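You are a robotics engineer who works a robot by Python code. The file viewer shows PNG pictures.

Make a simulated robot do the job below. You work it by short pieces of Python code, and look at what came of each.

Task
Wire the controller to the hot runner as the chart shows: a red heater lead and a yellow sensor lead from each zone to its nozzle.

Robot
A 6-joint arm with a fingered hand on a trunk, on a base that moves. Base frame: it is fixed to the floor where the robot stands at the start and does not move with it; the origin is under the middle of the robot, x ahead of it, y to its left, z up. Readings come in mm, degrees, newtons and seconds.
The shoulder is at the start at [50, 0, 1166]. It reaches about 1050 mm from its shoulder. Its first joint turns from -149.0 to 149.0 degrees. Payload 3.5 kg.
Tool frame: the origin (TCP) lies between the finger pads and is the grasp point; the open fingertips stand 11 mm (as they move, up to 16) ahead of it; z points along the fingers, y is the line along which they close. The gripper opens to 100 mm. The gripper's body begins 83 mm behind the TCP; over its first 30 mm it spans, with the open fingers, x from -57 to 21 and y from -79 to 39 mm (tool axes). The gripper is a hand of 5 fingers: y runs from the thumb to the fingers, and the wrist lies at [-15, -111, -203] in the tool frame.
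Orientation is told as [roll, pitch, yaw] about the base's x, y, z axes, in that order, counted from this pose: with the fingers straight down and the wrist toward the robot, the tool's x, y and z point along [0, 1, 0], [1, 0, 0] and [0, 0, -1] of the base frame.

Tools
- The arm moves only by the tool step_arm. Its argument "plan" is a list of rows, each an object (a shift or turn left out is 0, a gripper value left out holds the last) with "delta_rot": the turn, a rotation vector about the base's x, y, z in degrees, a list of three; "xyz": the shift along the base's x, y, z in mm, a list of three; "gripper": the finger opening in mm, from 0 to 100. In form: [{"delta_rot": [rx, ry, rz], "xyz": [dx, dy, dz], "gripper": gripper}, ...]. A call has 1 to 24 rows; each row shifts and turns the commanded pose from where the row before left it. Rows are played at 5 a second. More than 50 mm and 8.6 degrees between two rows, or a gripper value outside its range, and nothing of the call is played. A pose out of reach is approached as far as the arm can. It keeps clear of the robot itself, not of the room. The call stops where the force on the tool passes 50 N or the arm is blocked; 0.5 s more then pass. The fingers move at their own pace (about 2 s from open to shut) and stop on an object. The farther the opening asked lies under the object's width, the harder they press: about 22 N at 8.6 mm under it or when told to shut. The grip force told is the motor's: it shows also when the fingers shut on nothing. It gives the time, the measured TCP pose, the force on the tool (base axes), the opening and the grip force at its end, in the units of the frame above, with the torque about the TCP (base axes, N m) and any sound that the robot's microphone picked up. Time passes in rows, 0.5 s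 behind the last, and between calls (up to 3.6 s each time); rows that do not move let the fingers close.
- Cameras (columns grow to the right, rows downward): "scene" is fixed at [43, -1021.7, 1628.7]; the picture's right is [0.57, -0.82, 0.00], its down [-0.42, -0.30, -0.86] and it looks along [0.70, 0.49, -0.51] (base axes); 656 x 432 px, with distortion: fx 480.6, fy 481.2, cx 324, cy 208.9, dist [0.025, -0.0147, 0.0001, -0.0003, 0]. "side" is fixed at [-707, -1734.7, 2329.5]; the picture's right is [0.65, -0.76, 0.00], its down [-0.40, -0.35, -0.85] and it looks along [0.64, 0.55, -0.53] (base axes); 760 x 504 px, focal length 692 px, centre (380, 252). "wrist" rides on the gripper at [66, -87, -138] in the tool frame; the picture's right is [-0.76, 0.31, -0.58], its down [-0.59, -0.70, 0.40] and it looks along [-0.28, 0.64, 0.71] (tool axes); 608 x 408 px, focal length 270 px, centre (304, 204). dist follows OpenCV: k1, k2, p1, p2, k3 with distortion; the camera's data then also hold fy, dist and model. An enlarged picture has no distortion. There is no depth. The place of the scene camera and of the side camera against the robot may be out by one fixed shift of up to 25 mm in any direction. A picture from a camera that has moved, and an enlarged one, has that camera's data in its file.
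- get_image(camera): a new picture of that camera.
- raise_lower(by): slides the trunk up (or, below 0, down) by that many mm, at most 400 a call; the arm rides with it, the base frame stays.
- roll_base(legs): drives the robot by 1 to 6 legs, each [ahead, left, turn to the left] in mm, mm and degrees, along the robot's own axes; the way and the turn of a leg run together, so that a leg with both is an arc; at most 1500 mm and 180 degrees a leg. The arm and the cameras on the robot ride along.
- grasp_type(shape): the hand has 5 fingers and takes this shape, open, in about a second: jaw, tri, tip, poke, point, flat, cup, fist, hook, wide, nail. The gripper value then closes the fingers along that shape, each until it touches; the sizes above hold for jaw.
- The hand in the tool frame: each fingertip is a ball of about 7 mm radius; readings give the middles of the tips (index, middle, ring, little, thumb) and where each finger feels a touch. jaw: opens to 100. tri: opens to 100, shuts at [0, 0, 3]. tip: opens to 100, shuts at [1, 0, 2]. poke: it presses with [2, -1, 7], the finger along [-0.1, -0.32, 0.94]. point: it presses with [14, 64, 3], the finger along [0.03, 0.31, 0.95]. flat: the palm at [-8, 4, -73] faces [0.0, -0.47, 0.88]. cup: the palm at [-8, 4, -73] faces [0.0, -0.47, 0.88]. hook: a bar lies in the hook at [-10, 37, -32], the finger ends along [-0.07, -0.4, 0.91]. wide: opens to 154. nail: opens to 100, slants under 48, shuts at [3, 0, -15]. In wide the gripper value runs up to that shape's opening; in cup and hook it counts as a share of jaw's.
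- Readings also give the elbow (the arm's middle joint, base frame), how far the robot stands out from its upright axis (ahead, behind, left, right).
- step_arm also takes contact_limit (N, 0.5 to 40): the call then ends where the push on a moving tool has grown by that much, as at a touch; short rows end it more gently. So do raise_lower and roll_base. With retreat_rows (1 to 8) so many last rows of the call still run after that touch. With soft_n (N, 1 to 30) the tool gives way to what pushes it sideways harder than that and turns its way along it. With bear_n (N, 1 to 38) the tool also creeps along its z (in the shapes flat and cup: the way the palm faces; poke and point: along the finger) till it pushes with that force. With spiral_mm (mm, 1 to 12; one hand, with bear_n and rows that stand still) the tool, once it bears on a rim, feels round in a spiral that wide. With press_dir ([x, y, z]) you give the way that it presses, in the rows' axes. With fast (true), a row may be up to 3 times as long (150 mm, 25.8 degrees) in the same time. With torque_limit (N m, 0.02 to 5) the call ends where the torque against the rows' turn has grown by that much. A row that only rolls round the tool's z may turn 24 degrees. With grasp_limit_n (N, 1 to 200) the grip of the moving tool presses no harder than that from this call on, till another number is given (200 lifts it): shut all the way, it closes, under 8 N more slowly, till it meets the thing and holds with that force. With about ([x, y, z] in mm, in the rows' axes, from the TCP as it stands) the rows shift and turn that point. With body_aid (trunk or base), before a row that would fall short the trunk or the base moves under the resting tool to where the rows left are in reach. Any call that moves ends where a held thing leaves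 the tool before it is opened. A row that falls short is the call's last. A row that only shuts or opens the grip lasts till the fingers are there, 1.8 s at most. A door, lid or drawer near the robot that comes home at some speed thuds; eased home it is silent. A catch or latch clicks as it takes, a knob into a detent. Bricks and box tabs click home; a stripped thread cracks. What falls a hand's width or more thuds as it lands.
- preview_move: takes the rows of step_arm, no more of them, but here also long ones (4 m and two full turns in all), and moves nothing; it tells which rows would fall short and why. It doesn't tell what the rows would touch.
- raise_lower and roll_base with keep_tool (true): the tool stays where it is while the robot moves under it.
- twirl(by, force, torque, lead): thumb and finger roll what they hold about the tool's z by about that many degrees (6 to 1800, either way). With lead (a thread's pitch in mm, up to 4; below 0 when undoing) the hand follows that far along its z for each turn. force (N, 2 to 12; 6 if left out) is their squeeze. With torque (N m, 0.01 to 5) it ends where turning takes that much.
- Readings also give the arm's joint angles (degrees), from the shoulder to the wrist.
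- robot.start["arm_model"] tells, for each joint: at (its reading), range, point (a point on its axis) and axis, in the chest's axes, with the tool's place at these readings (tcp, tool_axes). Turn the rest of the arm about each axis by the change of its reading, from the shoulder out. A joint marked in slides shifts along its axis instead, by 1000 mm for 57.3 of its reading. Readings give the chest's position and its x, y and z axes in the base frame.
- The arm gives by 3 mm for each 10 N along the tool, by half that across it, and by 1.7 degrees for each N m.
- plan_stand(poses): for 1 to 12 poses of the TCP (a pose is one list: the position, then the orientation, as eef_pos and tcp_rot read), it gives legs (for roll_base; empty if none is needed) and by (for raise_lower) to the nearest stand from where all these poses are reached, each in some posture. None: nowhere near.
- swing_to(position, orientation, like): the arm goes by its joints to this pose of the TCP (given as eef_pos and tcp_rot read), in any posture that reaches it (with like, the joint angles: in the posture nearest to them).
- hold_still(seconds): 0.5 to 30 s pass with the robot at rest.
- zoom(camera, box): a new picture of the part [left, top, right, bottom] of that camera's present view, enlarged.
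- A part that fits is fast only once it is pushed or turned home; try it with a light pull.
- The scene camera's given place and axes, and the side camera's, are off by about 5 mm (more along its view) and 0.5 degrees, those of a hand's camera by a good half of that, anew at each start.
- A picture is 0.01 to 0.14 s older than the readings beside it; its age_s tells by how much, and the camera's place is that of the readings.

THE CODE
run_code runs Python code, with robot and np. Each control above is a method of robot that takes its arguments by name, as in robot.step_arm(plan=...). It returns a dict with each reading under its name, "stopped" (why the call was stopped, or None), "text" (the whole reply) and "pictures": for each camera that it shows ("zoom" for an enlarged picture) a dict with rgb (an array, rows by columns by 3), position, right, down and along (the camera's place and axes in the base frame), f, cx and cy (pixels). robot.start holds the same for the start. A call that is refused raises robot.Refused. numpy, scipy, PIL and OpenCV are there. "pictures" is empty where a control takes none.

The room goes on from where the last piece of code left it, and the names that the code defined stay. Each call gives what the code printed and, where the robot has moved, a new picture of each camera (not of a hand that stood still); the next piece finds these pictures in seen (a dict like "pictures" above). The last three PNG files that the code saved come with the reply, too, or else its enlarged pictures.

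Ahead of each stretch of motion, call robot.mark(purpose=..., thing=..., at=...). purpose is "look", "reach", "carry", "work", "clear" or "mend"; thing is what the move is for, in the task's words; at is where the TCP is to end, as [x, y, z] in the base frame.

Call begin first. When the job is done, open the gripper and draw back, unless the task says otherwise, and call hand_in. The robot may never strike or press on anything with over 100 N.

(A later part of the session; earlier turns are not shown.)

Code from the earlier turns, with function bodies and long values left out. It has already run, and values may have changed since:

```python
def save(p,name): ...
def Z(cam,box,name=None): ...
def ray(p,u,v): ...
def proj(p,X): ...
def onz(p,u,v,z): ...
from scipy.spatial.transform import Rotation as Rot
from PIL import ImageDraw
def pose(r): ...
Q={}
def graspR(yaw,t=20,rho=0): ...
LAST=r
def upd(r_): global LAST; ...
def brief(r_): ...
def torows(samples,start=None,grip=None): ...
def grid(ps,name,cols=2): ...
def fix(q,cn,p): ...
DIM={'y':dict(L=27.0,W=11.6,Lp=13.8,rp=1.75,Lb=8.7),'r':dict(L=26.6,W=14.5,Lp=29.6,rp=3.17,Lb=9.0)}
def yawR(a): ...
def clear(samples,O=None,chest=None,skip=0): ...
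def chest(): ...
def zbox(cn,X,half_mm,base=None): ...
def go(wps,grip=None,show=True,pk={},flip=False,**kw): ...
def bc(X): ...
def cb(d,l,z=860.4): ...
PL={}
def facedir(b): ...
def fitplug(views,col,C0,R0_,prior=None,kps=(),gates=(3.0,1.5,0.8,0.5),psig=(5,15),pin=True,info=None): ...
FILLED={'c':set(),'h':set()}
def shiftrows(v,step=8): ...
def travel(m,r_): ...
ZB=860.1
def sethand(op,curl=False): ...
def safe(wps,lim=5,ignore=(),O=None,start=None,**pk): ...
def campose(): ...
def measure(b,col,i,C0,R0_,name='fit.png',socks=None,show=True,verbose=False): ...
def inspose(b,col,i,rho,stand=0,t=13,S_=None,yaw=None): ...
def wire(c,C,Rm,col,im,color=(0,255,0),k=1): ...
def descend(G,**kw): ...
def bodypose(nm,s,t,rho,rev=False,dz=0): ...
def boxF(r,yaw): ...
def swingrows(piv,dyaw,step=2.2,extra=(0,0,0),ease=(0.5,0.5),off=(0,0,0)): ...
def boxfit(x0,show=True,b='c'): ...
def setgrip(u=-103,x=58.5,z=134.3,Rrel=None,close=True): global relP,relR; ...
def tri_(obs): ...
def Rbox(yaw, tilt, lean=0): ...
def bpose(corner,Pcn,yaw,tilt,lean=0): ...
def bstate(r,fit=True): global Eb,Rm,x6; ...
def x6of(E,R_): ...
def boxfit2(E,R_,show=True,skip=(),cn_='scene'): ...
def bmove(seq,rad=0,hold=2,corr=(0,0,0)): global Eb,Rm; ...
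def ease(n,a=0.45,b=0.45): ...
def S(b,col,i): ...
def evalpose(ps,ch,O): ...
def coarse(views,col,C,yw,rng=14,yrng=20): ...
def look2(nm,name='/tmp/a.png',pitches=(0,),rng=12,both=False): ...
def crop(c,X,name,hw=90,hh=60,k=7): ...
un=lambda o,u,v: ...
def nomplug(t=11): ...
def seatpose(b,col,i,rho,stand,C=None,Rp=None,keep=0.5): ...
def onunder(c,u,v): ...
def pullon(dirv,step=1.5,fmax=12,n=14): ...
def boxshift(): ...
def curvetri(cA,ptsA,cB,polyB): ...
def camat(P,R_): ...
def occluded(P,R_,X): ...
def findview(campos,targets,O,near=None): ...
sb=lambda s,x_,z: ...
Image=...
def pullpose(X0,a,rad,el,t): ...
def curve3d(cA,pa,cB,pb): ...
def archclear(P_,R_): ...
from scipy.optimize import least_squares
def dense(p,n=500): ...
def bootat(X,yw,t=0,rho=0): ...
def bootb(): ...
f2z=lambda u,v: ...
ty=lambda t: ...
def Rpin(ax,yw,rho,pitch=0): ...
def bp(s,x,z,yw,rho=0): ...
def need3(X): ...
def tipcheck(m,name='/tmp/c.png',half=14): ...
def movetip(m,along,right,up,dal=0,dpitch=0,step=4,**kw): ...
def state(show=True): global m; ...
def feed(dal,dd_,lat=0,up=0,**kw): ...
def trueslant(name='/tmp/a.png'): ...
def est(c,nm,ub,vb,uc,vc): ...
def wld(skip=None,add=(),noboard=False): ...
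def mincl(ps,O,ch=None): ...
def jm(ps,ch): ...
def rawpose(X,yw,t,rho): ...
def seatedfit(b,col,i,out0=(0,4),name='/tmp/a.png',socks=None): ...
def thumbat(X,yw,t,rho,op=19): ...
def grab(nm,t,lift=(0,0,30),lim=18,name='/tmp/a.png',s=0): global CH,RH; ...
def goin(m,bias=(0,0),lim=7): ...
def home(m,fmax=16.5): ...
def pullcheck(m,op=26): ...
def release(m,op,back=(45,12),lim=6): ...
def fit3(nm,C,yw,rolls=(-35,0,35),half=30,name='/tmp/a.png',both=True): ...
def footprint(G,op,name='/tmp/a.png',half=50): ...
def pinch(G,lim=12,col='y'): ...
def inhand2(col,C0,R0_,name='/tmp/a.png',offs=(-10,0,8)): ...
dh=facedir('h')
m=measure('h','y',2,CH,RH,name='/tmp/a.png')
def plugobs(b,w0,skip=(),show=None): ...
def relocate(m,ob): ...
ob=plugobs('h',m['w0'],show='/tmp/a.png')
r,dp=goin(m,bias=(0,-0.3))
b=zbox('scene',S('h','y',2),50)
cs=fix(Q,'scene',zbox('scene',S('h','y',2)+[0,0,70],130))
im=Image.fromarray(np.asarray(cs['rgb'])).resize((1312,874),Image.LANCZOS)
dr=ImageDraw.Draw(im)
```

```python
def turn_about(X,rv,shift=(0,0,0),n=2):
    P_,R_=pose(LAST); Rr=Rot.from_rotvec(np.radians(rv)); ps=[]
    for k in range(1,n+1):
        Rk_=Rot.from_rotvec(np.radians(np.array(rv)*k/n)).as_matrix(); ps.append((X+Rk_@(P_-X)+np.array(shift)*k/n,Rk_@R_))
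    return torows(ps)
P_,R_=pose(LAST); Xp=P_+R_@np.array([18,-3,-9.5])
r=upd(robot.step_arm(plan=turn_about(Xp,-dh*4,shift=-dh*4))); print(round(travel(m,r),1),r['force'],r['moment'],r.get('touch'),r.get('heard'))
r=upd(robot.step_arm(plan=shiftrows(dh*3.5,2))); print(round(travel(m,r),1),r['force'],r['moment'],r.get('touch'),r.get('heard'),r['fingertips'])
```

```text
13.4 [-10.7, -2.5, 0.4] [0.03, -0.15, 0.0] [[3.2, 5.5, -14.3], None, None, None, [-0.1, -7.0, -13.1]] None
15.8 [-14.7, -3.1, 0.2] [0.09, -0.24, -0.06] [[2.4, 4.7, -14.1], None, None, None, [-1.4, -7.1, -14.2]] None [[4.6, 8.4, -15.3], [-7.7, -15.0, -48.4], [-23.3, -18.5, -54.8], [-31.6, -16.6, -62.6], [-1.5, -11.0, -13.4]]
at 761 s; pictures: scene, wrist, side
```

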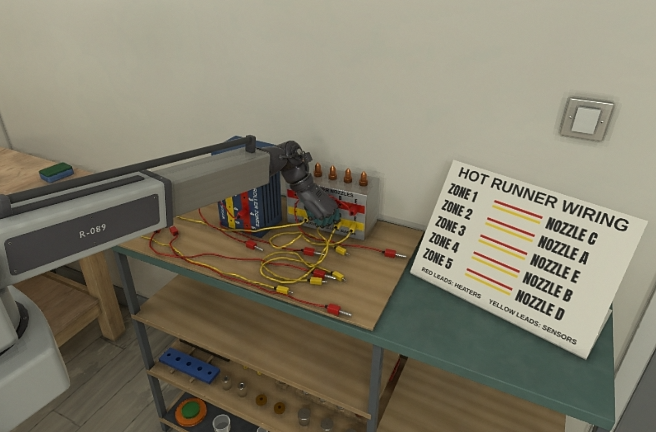

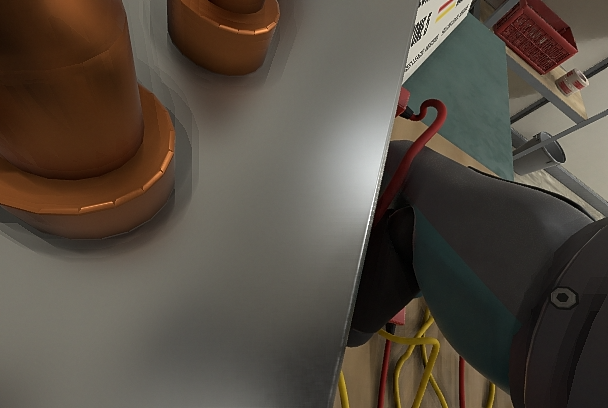

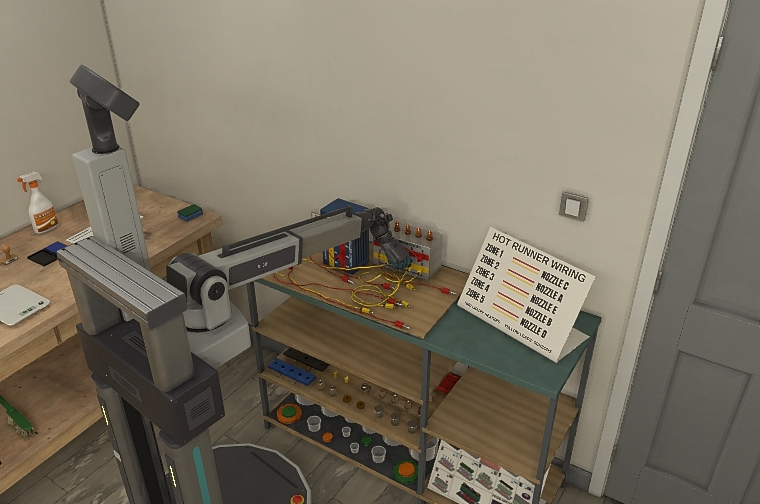

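```python
for k in range(4):
    r=upd(robot.step_arm(plan=shiftrows(dh*1.6,2))); print(round(travel(m,r),1),r['force'],r['moment'],r.get('heard'))
    if -np.array(r['force'])@dh>17.5: break
```

```text
16.1 [-18.9, -2.0, -1.2] [0.05, -0.3, -0.07] None
at 761 s; pictures: scene, wrist, side
```

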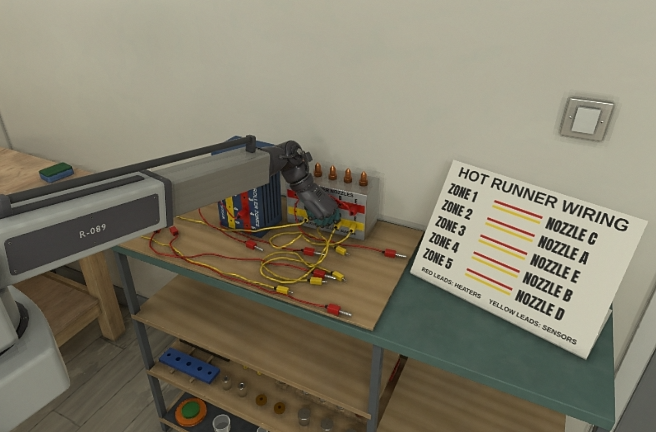

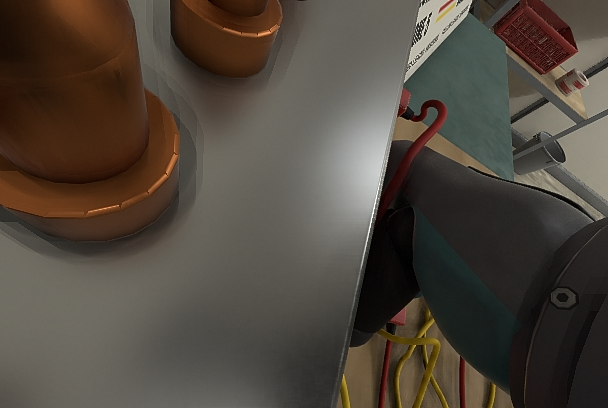

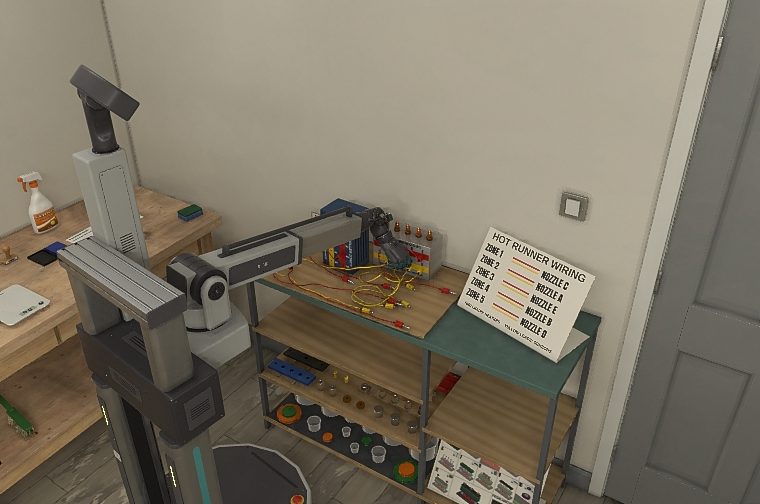

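```python
f=pullcheck(m); r=release(m,21,back=(58,10))
w0=robot.get_image(camera='wrist')['pictures']['wrist']; ob=plugobs('h',w0,show='/tmp/a.png')
a=zbox('wrist',S('h','y',2)-dh*10,22); Image.fromarray(np.asarray(a['rgb'])).resize((1216,816),Image.LANCZOS).save('/tmp/b.png')
```

```text
pull 4.5 depth 16.1 -> 12.6 [4.4, 1.1, 0.5] None
back [904.5, -392.0, 901.2] [0.6, -0.8, -0.1] None
('r', 4) off along,right,up [3.45, -3.83, 0.09] roll -12 [(578, 0)] 13.6
('y', 1) off along,right,up [3.23, -2.15, -0.45] roll 26 [(669, 0)] 15.9
('y', 2) off along,right,up [-0.74, -1.54, -0.34] roll 3 [(694, 0)] 9.8
('y', 3) off along,right,up [3.36, -1.96, -0.81] roll -12 [(572, 0)] 8.1
('y', 4) off along,right,up [3.55, -2.35, -0.71] roll -5 [(493, 0)] 12.1
at 767 s; pictures: scene, wrist, side, a.png, b.png
```

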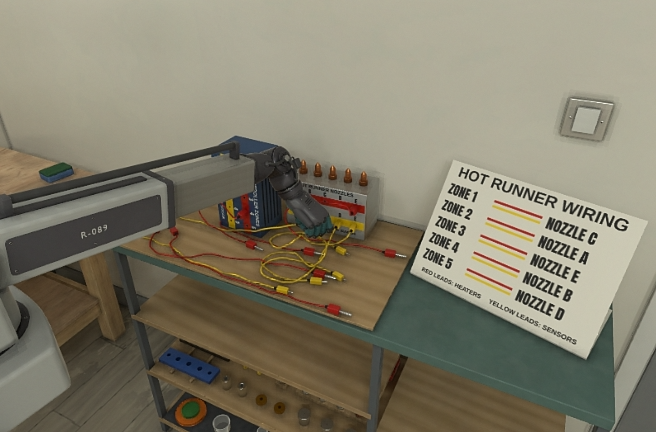

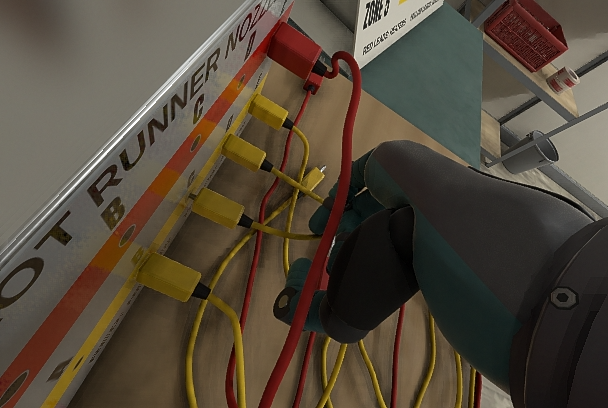

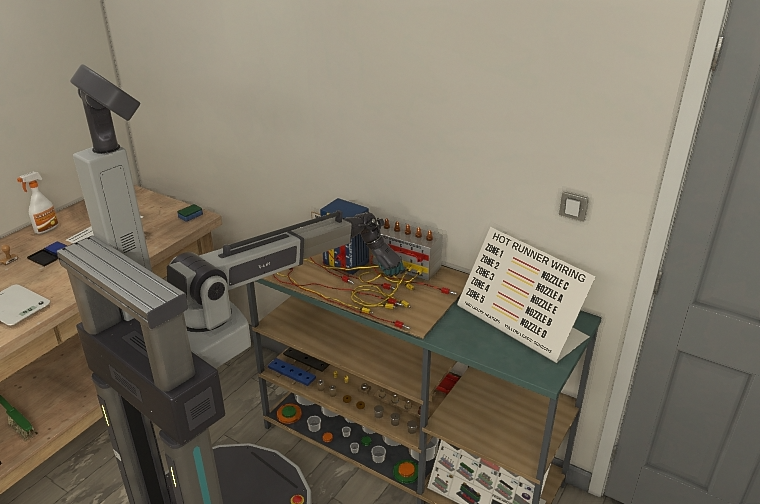

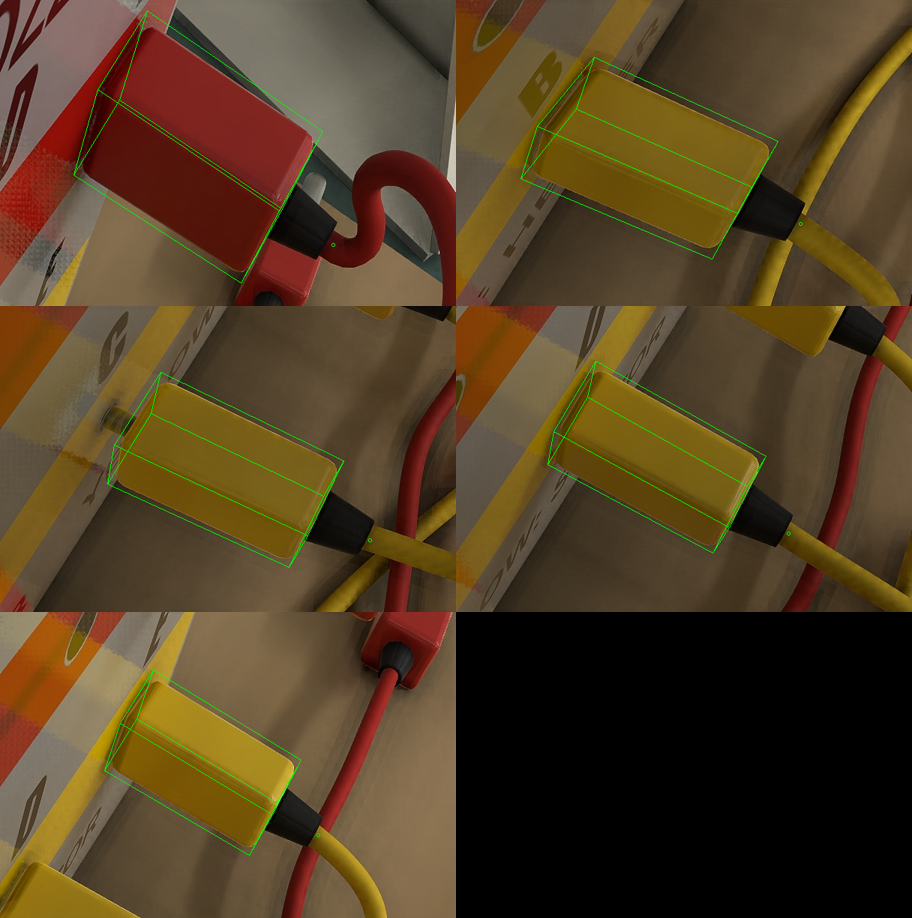

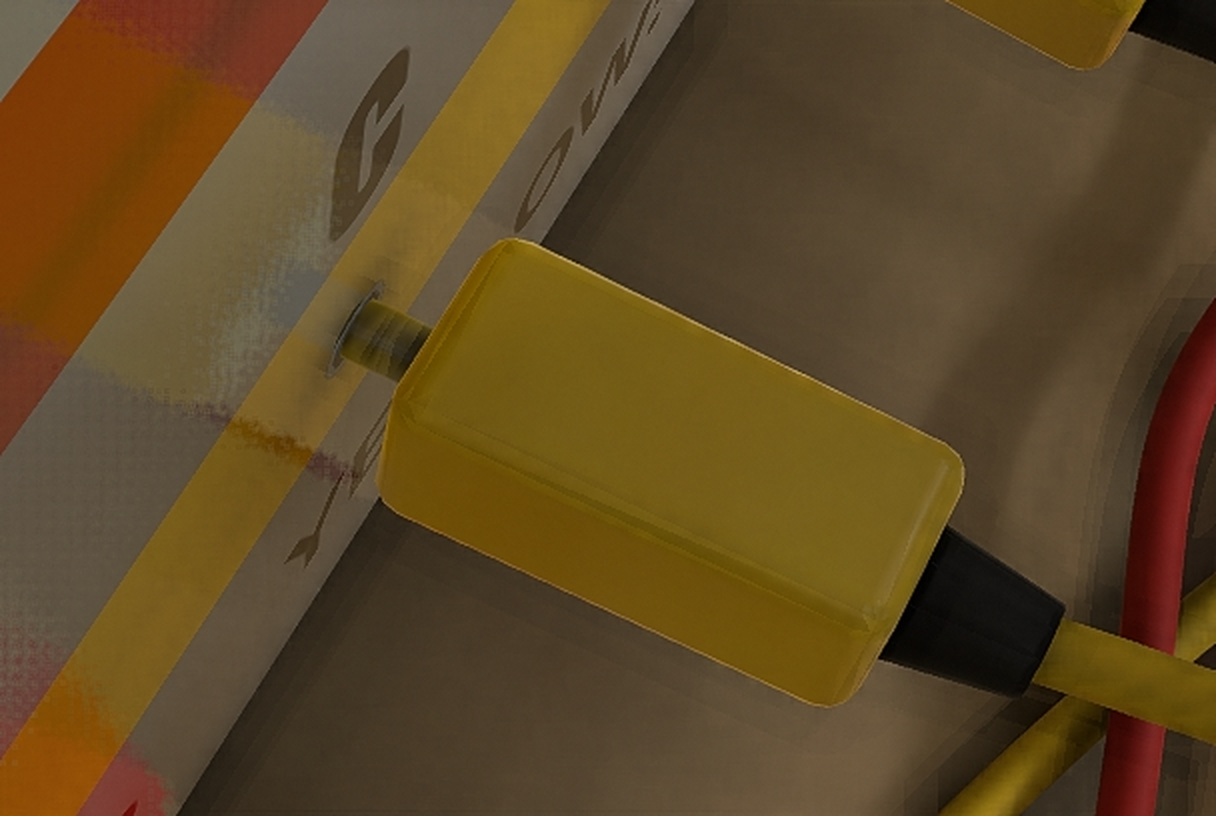

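```python
Cc=ob[('y',2)][3]; Rk=graspR(Q['ha']+90,13,10)
X=Cc-dh*22.0; G=(X-Rk@np.array([3.3,-1.5,-14.5]),Rk)
robot.mark(purpose='mend',thing='yellow sensor lead into nozzle C',at=[float(x) for x in G[0]+dh*6])
Pc,Rc,Pn,Rn=campose(); off=Pc-Pn; print(G[0]-Pc)
r=go([(G[0]-off,Rk)],pk=dict(vmax=8,wmax=2),show=False); print(r['force'],r.get('touch'))
ok=pinch(G,10)
a=zbox('wrist',X,25); save(a,'/tmp/a.png')
```

```text
[ 35.8   8.  -10.7]
[0.5, 0.4, 0.1] None
err [-1.2 -0.5  2.7]
closed 0.0 [-1.5, -0.7, 0.0] [[4.5, 2.1, -13.0], None, None, None, [4.6, -5.2, -13.5]] [4.7, 6.1, -16.5] [2.0, -10.3, -15.7]
at 771 s; pictures: scene, wrist, side, a.png
```

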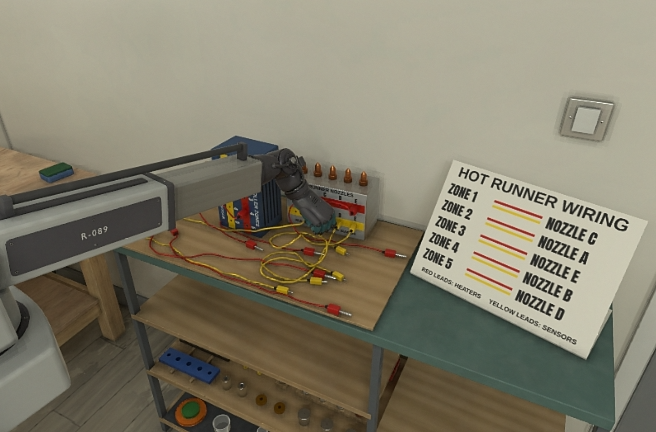

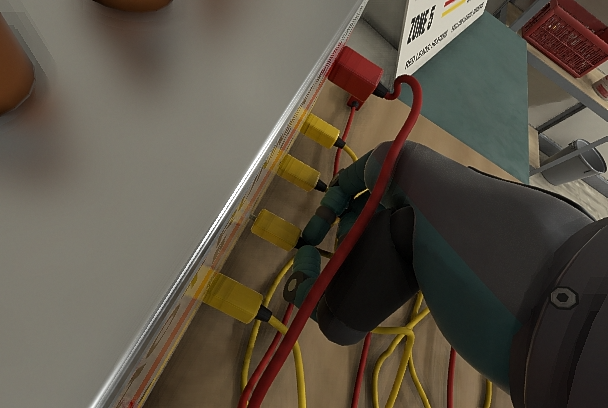

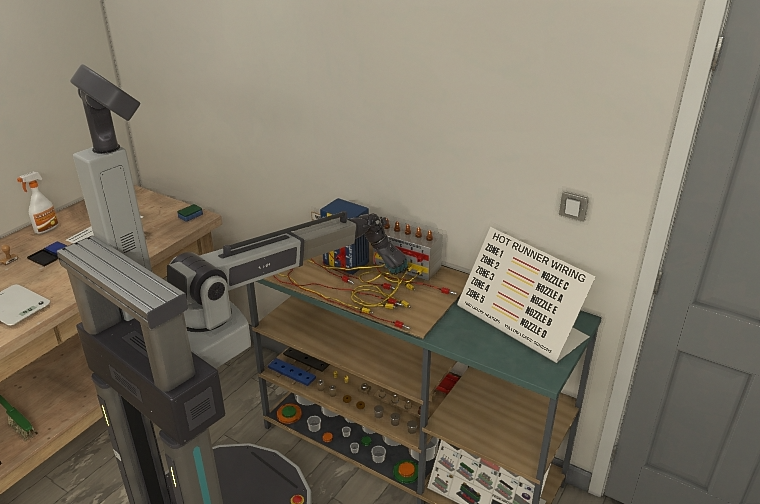

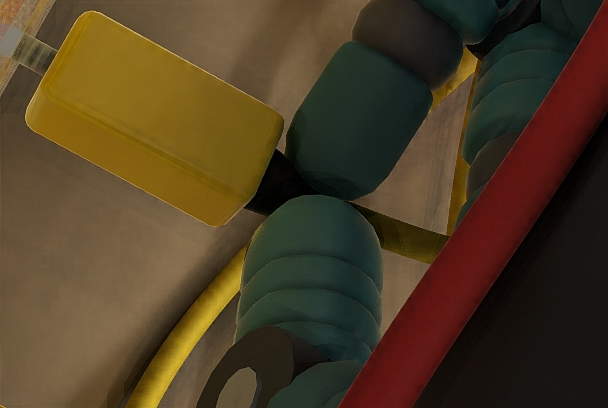

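```python
Ps=pose(LAST)[0]
r=upd(robot.step_arm(plan=[{'xyz':[float(x) for x in dh*2.5+[0,0,-1.5]]},{'xyz':[float(x) for x in dh*2.5]},{'xyz':[float(x) for x in dh*2.5]}],grasp_limit_n=16)); sn='snap' in str(r.get('heard'))
print(round((pose(r)[0]-Ps)@dh,1),r['force'],r['moment'],r.get('heard'))
for k in range(6):
    f=-np.array(r['force'])@dh
    if f>17 or (sn and f>14): break
    r=upd(robot.step_arm(plan=shiftrows(dh*2.2,2.2))); sn=sn or 'snap' in str(r.get('heard')); print(round((pose(r)[0]-Ps)@dh,1),r['force'],r['moment'],r.get('heard'))
a=zbox('wrist',Cc,25); save(a,'/tmp/a.png')
```

```text
4.0 [-11.8, -3.3, 0.3] [0.03, -0.15, -0.03] None
6.2 [-12.4, -3.6, 1.4] [0.05, -0.17, -0.05] None
8.7 [-14.0, -1.6, 1.5] [0.02, -0.17, -0.1] snap
at 773 s; pictures: scene, wrist, side, a.png
```

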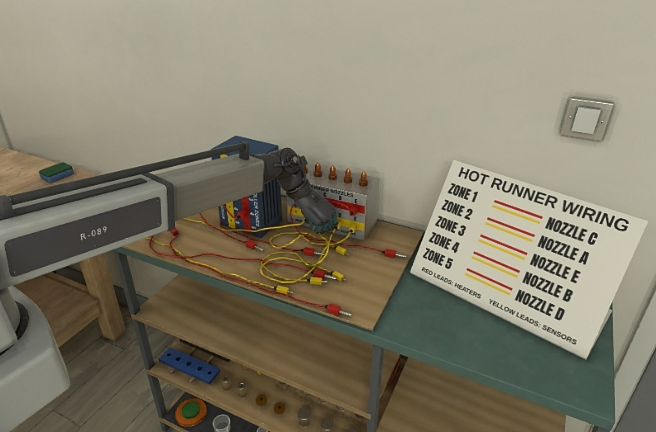

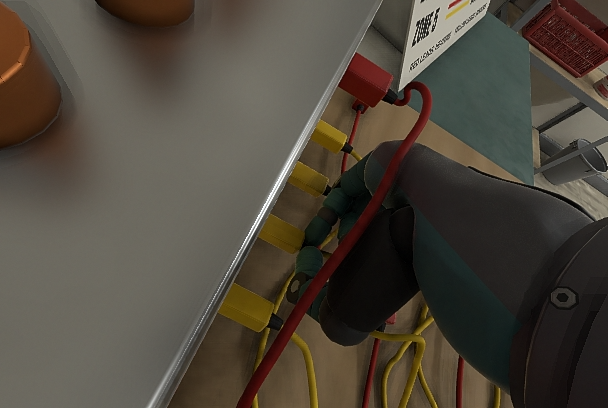

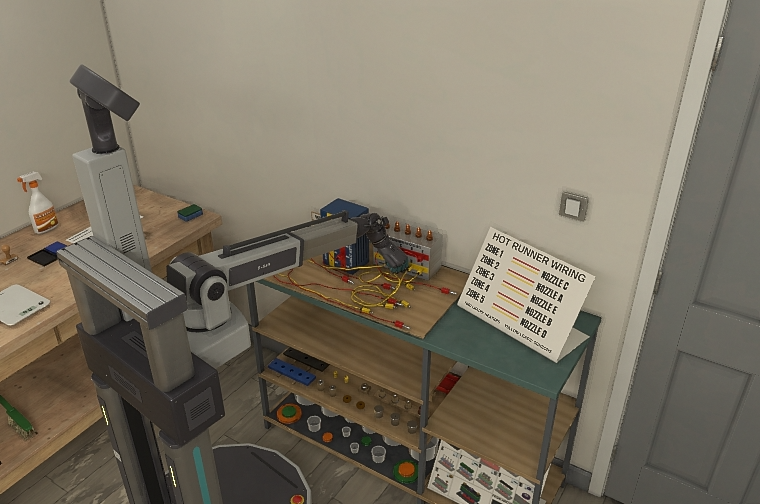

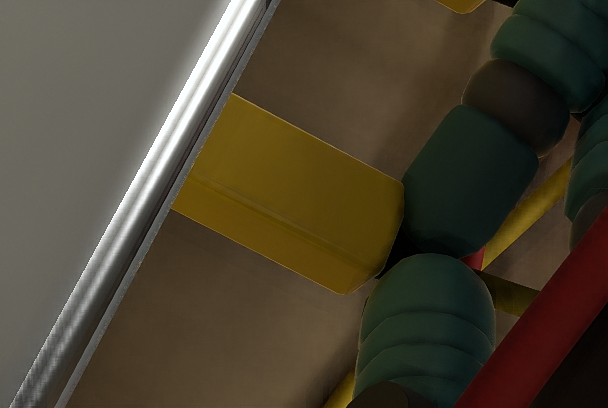

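```python
r=upd(robot.step_arm(plan=shiftrows(dh*1.8,2))); print(round((pose(r)[0]-Ps)@dh,1),r['force'],r.get('heard'))
r=upd(robot.step_arm(plan=shiftrows(-dh*8,4)+[{'gripper':24}])); sethand(24)
robot.mark(purpose='clear',thing='seated plug',at=[float(x) for x in pose(LAST)[0]-dh*45+[0,0,22]])
r=upd(robot.step_arm(plan=shiftrows(-dh*12+[0,0,10],8)+shiftrows(-dh*30+[0,0,10],14),contact_limit=6)); print(r['force'],r['stopped'])
w0=robot.get_image(camera='wrist')['pictures']['wrist']; ob=plugobs('h',w0)
c_=fix(Q,'scene',Z('scene',[130,150,430,350])); Image.fromarray(np.asarray(c_['rgb'])).resize((1312,874),Image.LANCZOS).save('/tmp/b.png')
cs=fix(Q,'scene',Z('scene',[110,190,230,270])); save(cs,'/tmp/a.png')
```

```text
8.8 [-18.8, -3.7, 1.0] None
[0.6, -0.9, 1.2] None
('r', 4) off along,right,up [1.99, -2.8, 1.9] roll -8 [(580, 0)] 55.2
('y', 1) off along,right,up [2.35, -1.09, 0.1] roll -40 [(596, 0)] 39.2
('y', 2) off along,right,up [2.35, -0.82, 0.14] roll 1 [(610, 0)] 40.4
('y', 3) off along,right,up [2.3, -0.5, 0.06] roll -11 [(504, 0)] 29.5
('y', 4) off along,right,up [2.35, -0.51, 0.14] roll 2 [(424, 0)] 22.2
at 777 s; pictures: scene, wrist, side, b.png, a.png
```

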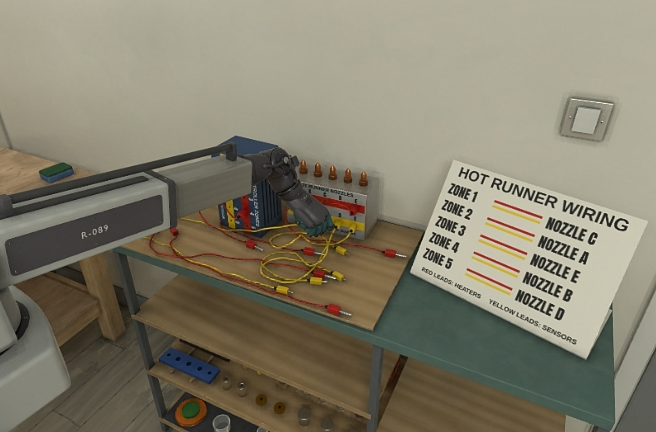

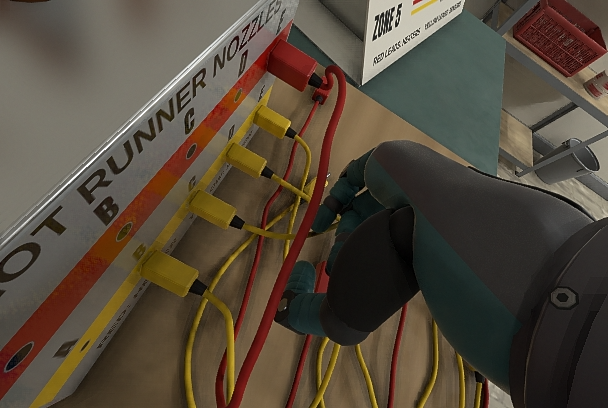

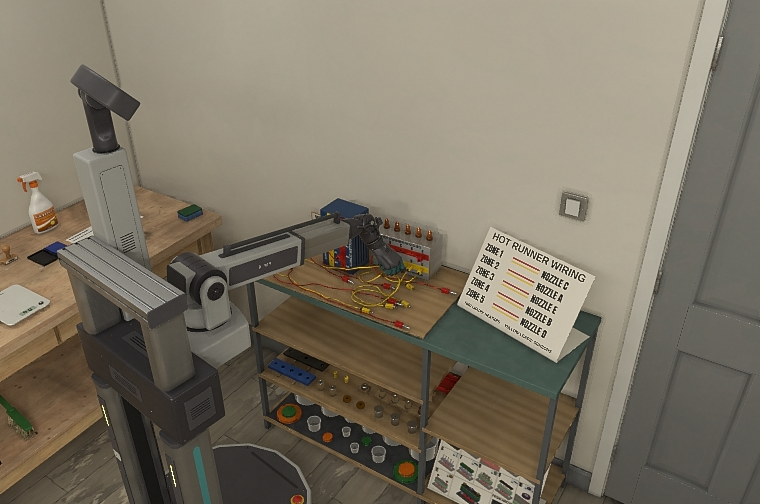

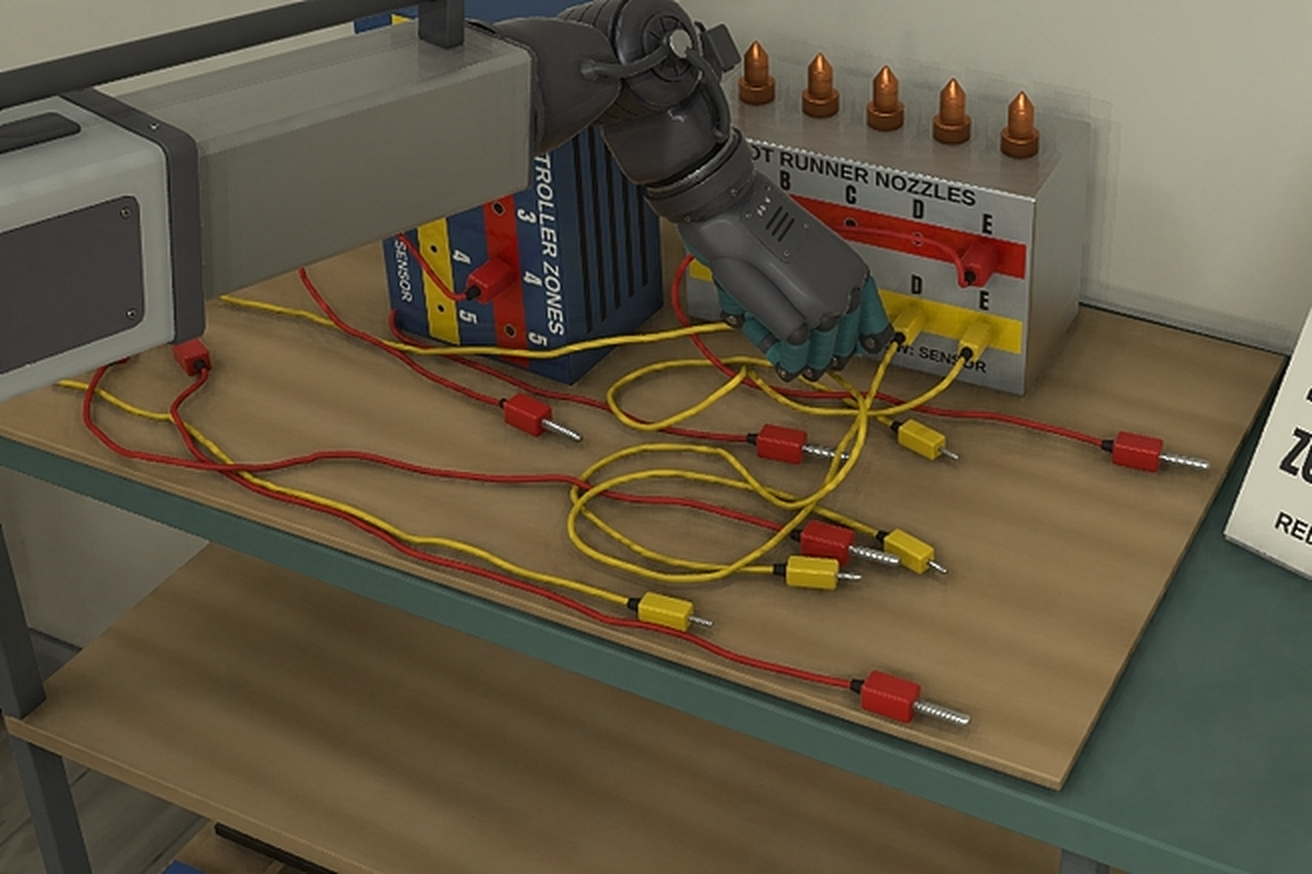

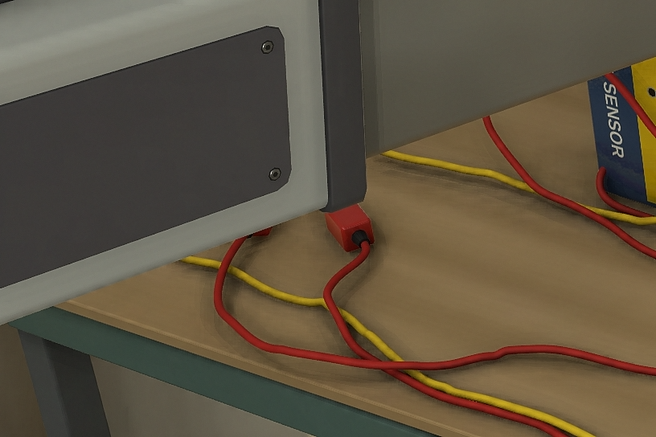

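```python
def tri_poly(cA,ptsA,cB,polyB):
    polyB=np.array(polyB,float); s=np.r_[0,np.cumsum(np.linalg.norm(np.diff(polyB,axis=0),axis=1))]; ss=np.arange(0,s[-1],0.5); PB=np.c_[np.interp(ss,s,polyB[:,0]),np.interp(ss,s,polyB[:,1])]; out=[]
    for u,v in ptsA:
        o1,d1=ray(cA,u,v); best=None
        for q in PB:
            o2,d2=ray(cB,*q); t=np.linalg.lstsq(np.c_[d1,-d2],o2-o1,rcond=None)[0]; X1=o1+t[0]*d1; X2=o2+t[1]*d2; e=np.linalg.norm(X1-X2)
            if best is None or e<best[0]: best=(e,(X1+X2)/2)
        out.append(best)
    return out
cw=fix(Q,'wrist',w0)
for e,X in tri_poly(c_,[(845/2,228/2),(880/2,231/2),(915/2,237/2),(950/2,251/2),(686/2,262/2)],cw,[(333,70),(341,85),(338,130),(330,170),(307,222),(285,280),(265,335),(240,385)]):
    print(round(e,1),bc(X).round(),round(X[2]),'before face',round((S('h','r',3)-X)@dh))
print(bc(S('h','r',3)),bc(S('h','r',2)))
```

```text
0.1 [244. 530.] 991 before face 53
0.0 [250. 550.] 991 before face 48
0.1 [257. 570.] 988 before face 43
0.7 [264. 589.] 979 before face 36
5.1 [226. 433.] 950 before face 66
[298.4 552.4] [296.1 507.5]
at 777 s; pictures: none, as the robot has not moved
```

```python
cz=fix(Q,'scene',Z('scene',[110,170,290,290]))
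for nm,b_,t_ in (('Lr2',(345,425),(372,366)),('Lr1',(465,440),(428,392))):
    X=onz(cz,b_[0]/2,b_[1]/2,868); T=onz(cz,t_[0]/2,t_[1]/2,868); yw=np.degrees(np.arctan2(*(T-X)[1::-1])); PL[nm]=(X,yw); print(nm,X.round(),bc(X).round(),round(yw))
sethand(25); G=bodypose('Lr2',-5,14,0); H=(G[0]+[0,0,30],G[1]); print(evalpose([G,H],chest()[0],wld('Lr2')),clear([G],wld('Lr2')))
P0_,R0c=pose(LAST)
W=[(P0_+[-40,-6,42],R0c),(cb(112,440,985),graspR(22,13,10)),(cb(112,250,985),graspR(35,14,3)),(cb(95,105,930),H[1]),H]
safe(W,ignore=('Lr2','board'),vmax=42,wmax=8.4)
robot.mark(purpose='reach',thing='red heater lead for nozzle D',at=[float(x) for x in G[0]])
r=go(W,grip=25,pk=dict(vmax=42,wmax=8.4),show=False)
C2,y2,Rp=look2('Lr2')
```

```text
Lr2 [709.  10. 868.] [89. 82.] 38
Lr1 [729. -36. 868.] [101. 131.] 70
(35, np.float64(4.5), 46, (1.2, 'Lr1', 3), array([-41., -69., 110.])) {'board': (1.5, 0, 3), 'Lr1': (1.2, 0, 3), 'Lr1b': (21.9, 0, 6), 'Lr1p': (7.6, 0, 3)}
rows 15 [] {}
Lr2 was [709.2   9.9] 37.5 now [710.   11.6 868.3] pitch,yaw,roll [ 0.1 36.2  0.6] [(371, 37)] 43.7
at 781 s; pictures: scene, wrist, side, a.png
```

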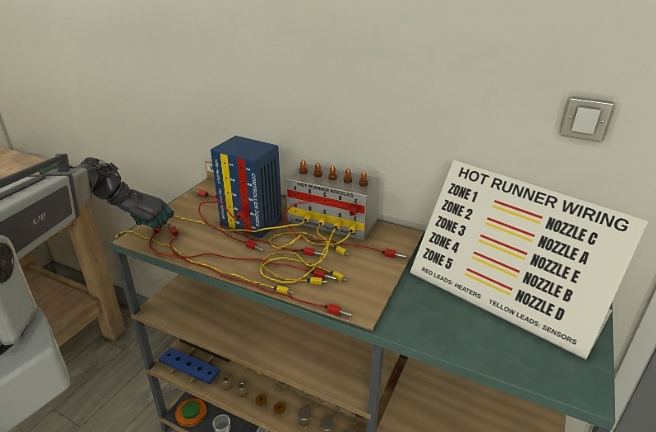

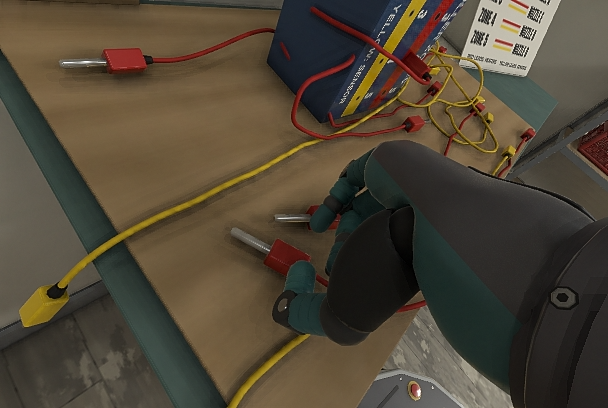

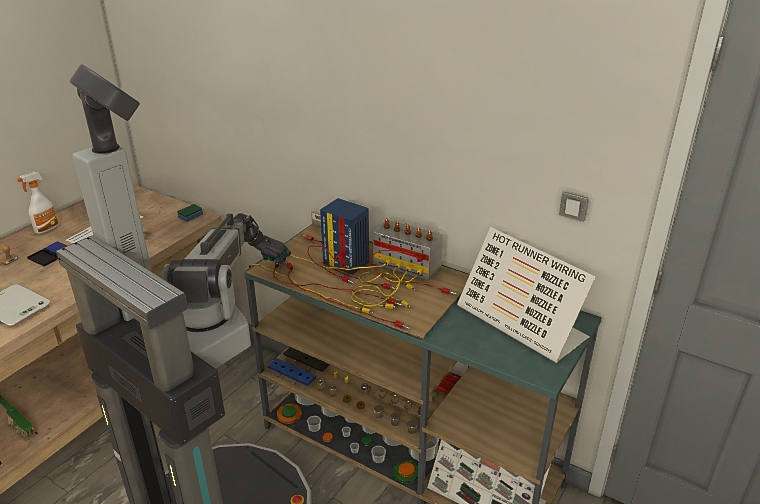

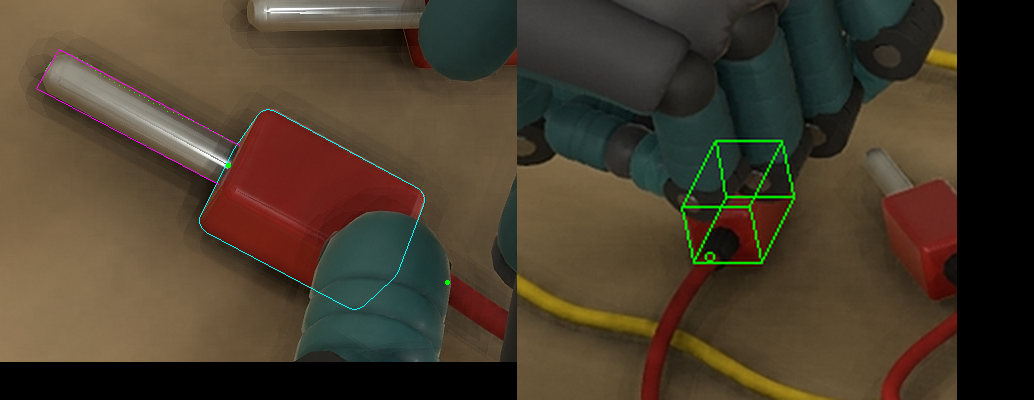

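```python
PL['Lr2']=(C2,y2); G=bodypose('Lr2',-5,14,0)
r=descend(G)
ok=pinch(G,18,'r'); print(ok); assert ok
PL.pop('Lr2'); sethand(14,True)
robot.mark(purpose='carry',thing='red heater lead into nozzle D',at=[float(x) for x in inspose('h','r',3,4)[0]])
P0_,R0c=pose(LAST)
W=[(P0_+[0,0,14],R0c),rawpose(cb(88,105,ZB+75),34,14,0),rawpose(cb(100,230,ZB+155),26,14,3),rawpose(cb(100,420,ZB+185),18,14,6),rawpose(cb(105,690,ZB+185),12,14,6)]
safe(W,vmax=40,wmax=7.5,blend=25,ignore=('board','Lr1'))
r=go(W,pk=dict(vmax=40,wmax=7.5,blend=25,acc=0.3))
CH,RH=inhand2('r',np.array([8,-1.5,-12.5]),ty(12))
c_=fix(Q,'scene',Z('scene',[130,150,430,350])); Image.fromarray(np.asarray(c_['rgb'])).resize((1312,874),Image.LANCZOS).save('/tmp/b.png')
```

```text
down [703.9, 7.7, 852.9] [-1.0, 1.2, 1.3] [[-1.7, 16.2, -6.2], None, None, None, None] None
err [ 0.1 -1.4  0.4]
closed 12.4 [0.2, 0.1, 0.0] [[4.0, 7.2, -16.5], None, None, None, [3.0, -8.5, -14.1]] [5.2, 12.6, -15.3] [3.0, -14.3, -16.5]
True
rows 19 [] {}
stopped: None | t: 788.1 | eef_pos: [818.2, -587.0, 1032.3] | tcp_rot: [14.1, 6.2, -78.2] | force: [-0.2, 0.8, 0.1] | moment: [0.0, -0.02, -0.02] | grip_width: 9.2 | grasp_force: 18.0 | fingertips: [[3.7, 11.8, -14.8], [-7.7, -16.2, -49.7], [-23.1, -18.7, -55.1], [-32.9, -17.3, -62.5], [4.9, -13.6, -14.7]] | touch: [[3.8, 7.7, -13.4], None, None, None, [2.9, -7.9, -12.1]] | joint angles: [21.5, 92.0, 0.0, 7.4, -20.9, -65.5, 66.3] | joints allow a turn about the tool's z of: [90.0, -190.0]
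in hand [  9.9   0.8 -12.6] [13.3  8.9 -3.6] [(453, 0)] 40.3
at 788 s; pictures: scene, wrist, side, a.png, b.png
```

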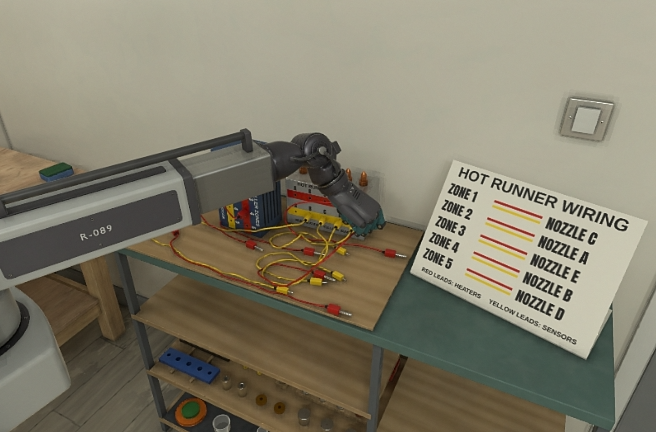

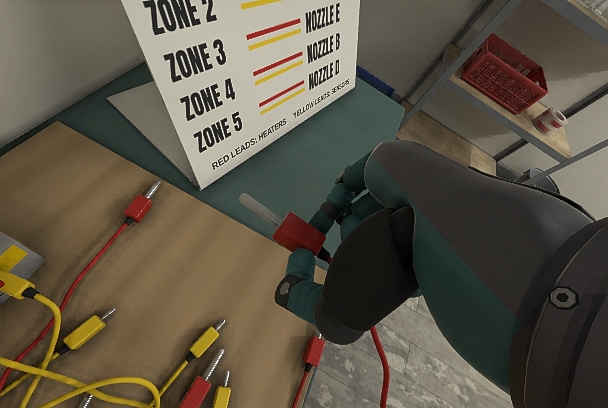

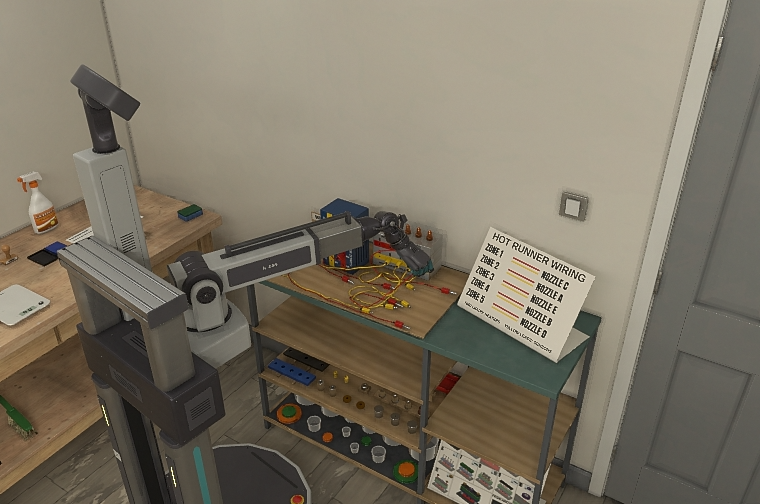

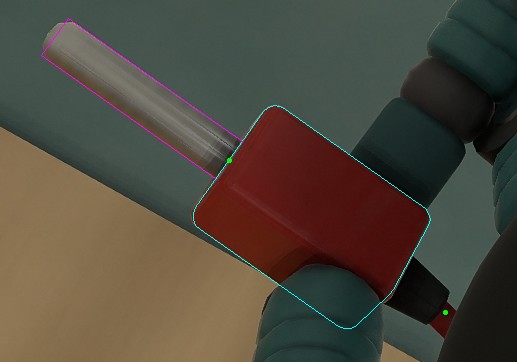

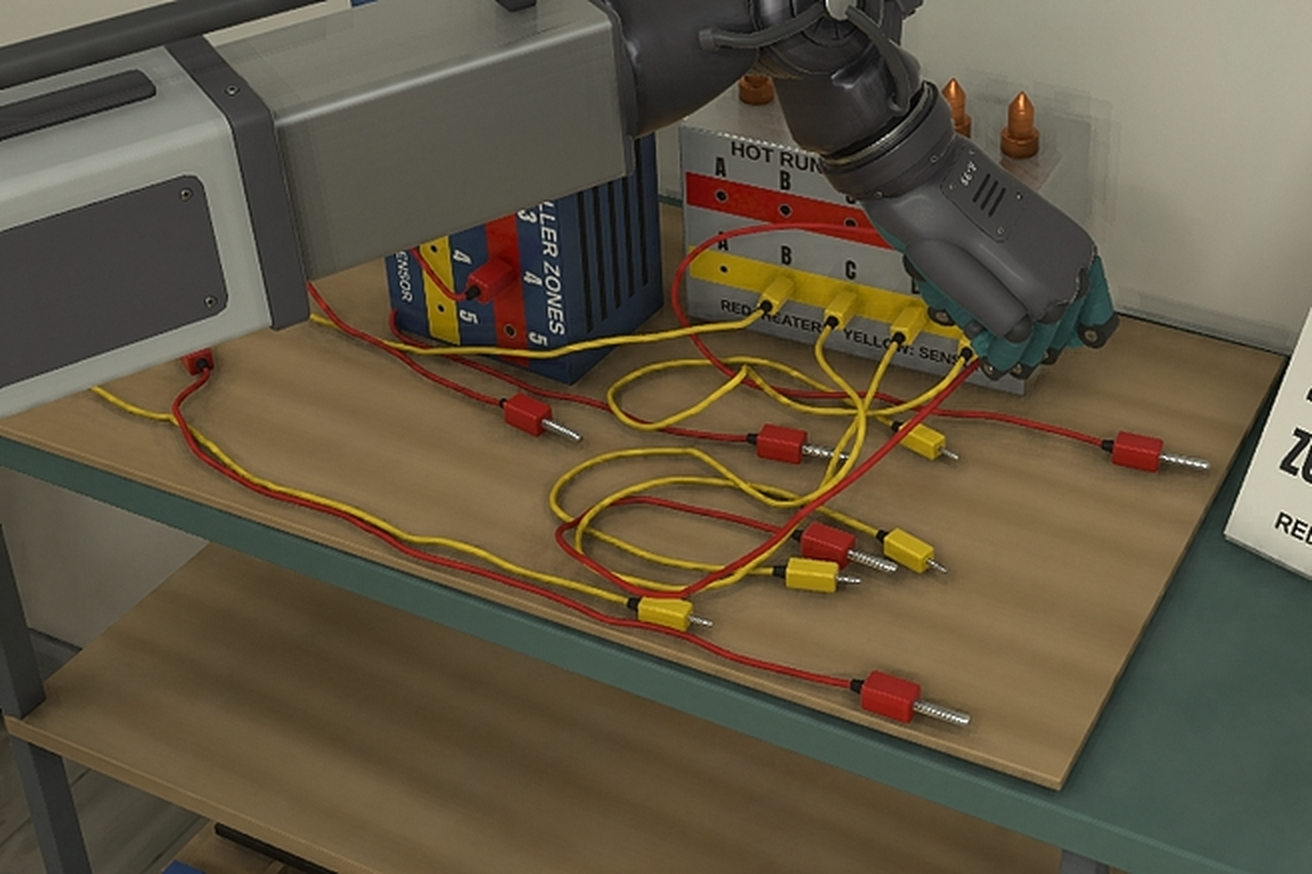

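```python
for rho in (-4,0,4,8):
    ps=[seatpose('h','r',3,rho,s_) for s_ in (33,0,-29.5)]; sethand(14,True); c1=clear(ps,wld()); sethand(24); c2=clear(ps[-1:],wld()); print(rho,jm(ps,chest()[0]),{k:v[0] for k,v in c1.items() if v[0]<15},{k:v[0] for k,v in c2.items() if v[0]<12})
sethand(14,True)
Gs=seatpose('h','r',3,2,28)
W=[rawpose(cb(115,620,ZB+130),12,14,4),(Gs[0]-dh*70+[0,0,2],Gs[1]),Gs]
safe(W,vmax=32,wmax=7.5,blend=18,lim=0)
r=go(W,pk=dict(vmax=32,wmax=7.5,blend=18,end_slow=0.3))
m=measure('h','r',3,CH,RH,name='/tmp/a.png')
b=zbox('scene',S('h','r',3)-dh*60-[0,0,40],120); save(b,'/tmp/b.png')
```

```text
-4 31 {'h': 11.9, 'hr4': 8.6, 'hr4b': 11.8} {'h': 11.1, 'hr4': 4.7, 'hr4b': 11.8}
0 30 {'h': 11.9, 'hr4': 6.6, 'hr4b': 9.5} {'h': 11.1, 'hr4': 3.1, 'hr4b': 9.5}
4 30 {'h': 11.9, 'hr4': 4.5, 'hr4b': 7.2} {'h': 11.1, 'hr4': 1.2, 'hr4b': 7.2}
8 29 {'h': 11.9, 'hr4': 2.4, 'hr4b': 5.0} {'h': 11.1, 'hr4': -1.4, 'hr4b': 5.0}
rows 9 [] {}
stopped: None | t: 790.5 | eef_pos: [909.3, -439.1, 942.0] | tcp_rot: [14.3, 2.0, -69.7] | force: [0.2, 0.2, -0.3] | moment: [0.01, -0.03, 0.02] | grip_width: 9.2 | grasp_force: 17.9 | fingertips: [[3.7, 11.8, -14.8], [-7.7, -16.2, -49.7], [-23.1, -18.7, -55.1], [-32.9, -17.3, -62.5], [4.2, -13.6, -15.1]] | touch: [[3.7, 9.3, -13.1], None, None, None, [2.2, -6.2, -11.9]] | joint angles: [6.7, 83.3, 0.0, 9.7, -29.7, -58.3, 78.3] | joints allow a turn about the tool's z of: [100.0, -200.0]
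shift [0.98, 1.6, 0.89, -0.06, -0.01, 0.15] {('r', 1): (0.55, [-0.2, -0.2]), ('r', 2): (0.54, [0.3, 0.1]), ('r', 3): (0.55, [0.0, 0.2])}
plug [  9.2   0.4 -12.4] [15.9  5.5 -3.6] [(471, 30)] cost 65.9 | tip [50.8  4.4 -0.4] | tip-socket along,right,up [-31.01, 0.11, -4.25] axis right,up deg [-3.3 -1.7]
at 791 s; pictures: scene, wrist, side, a.png, b.png
```

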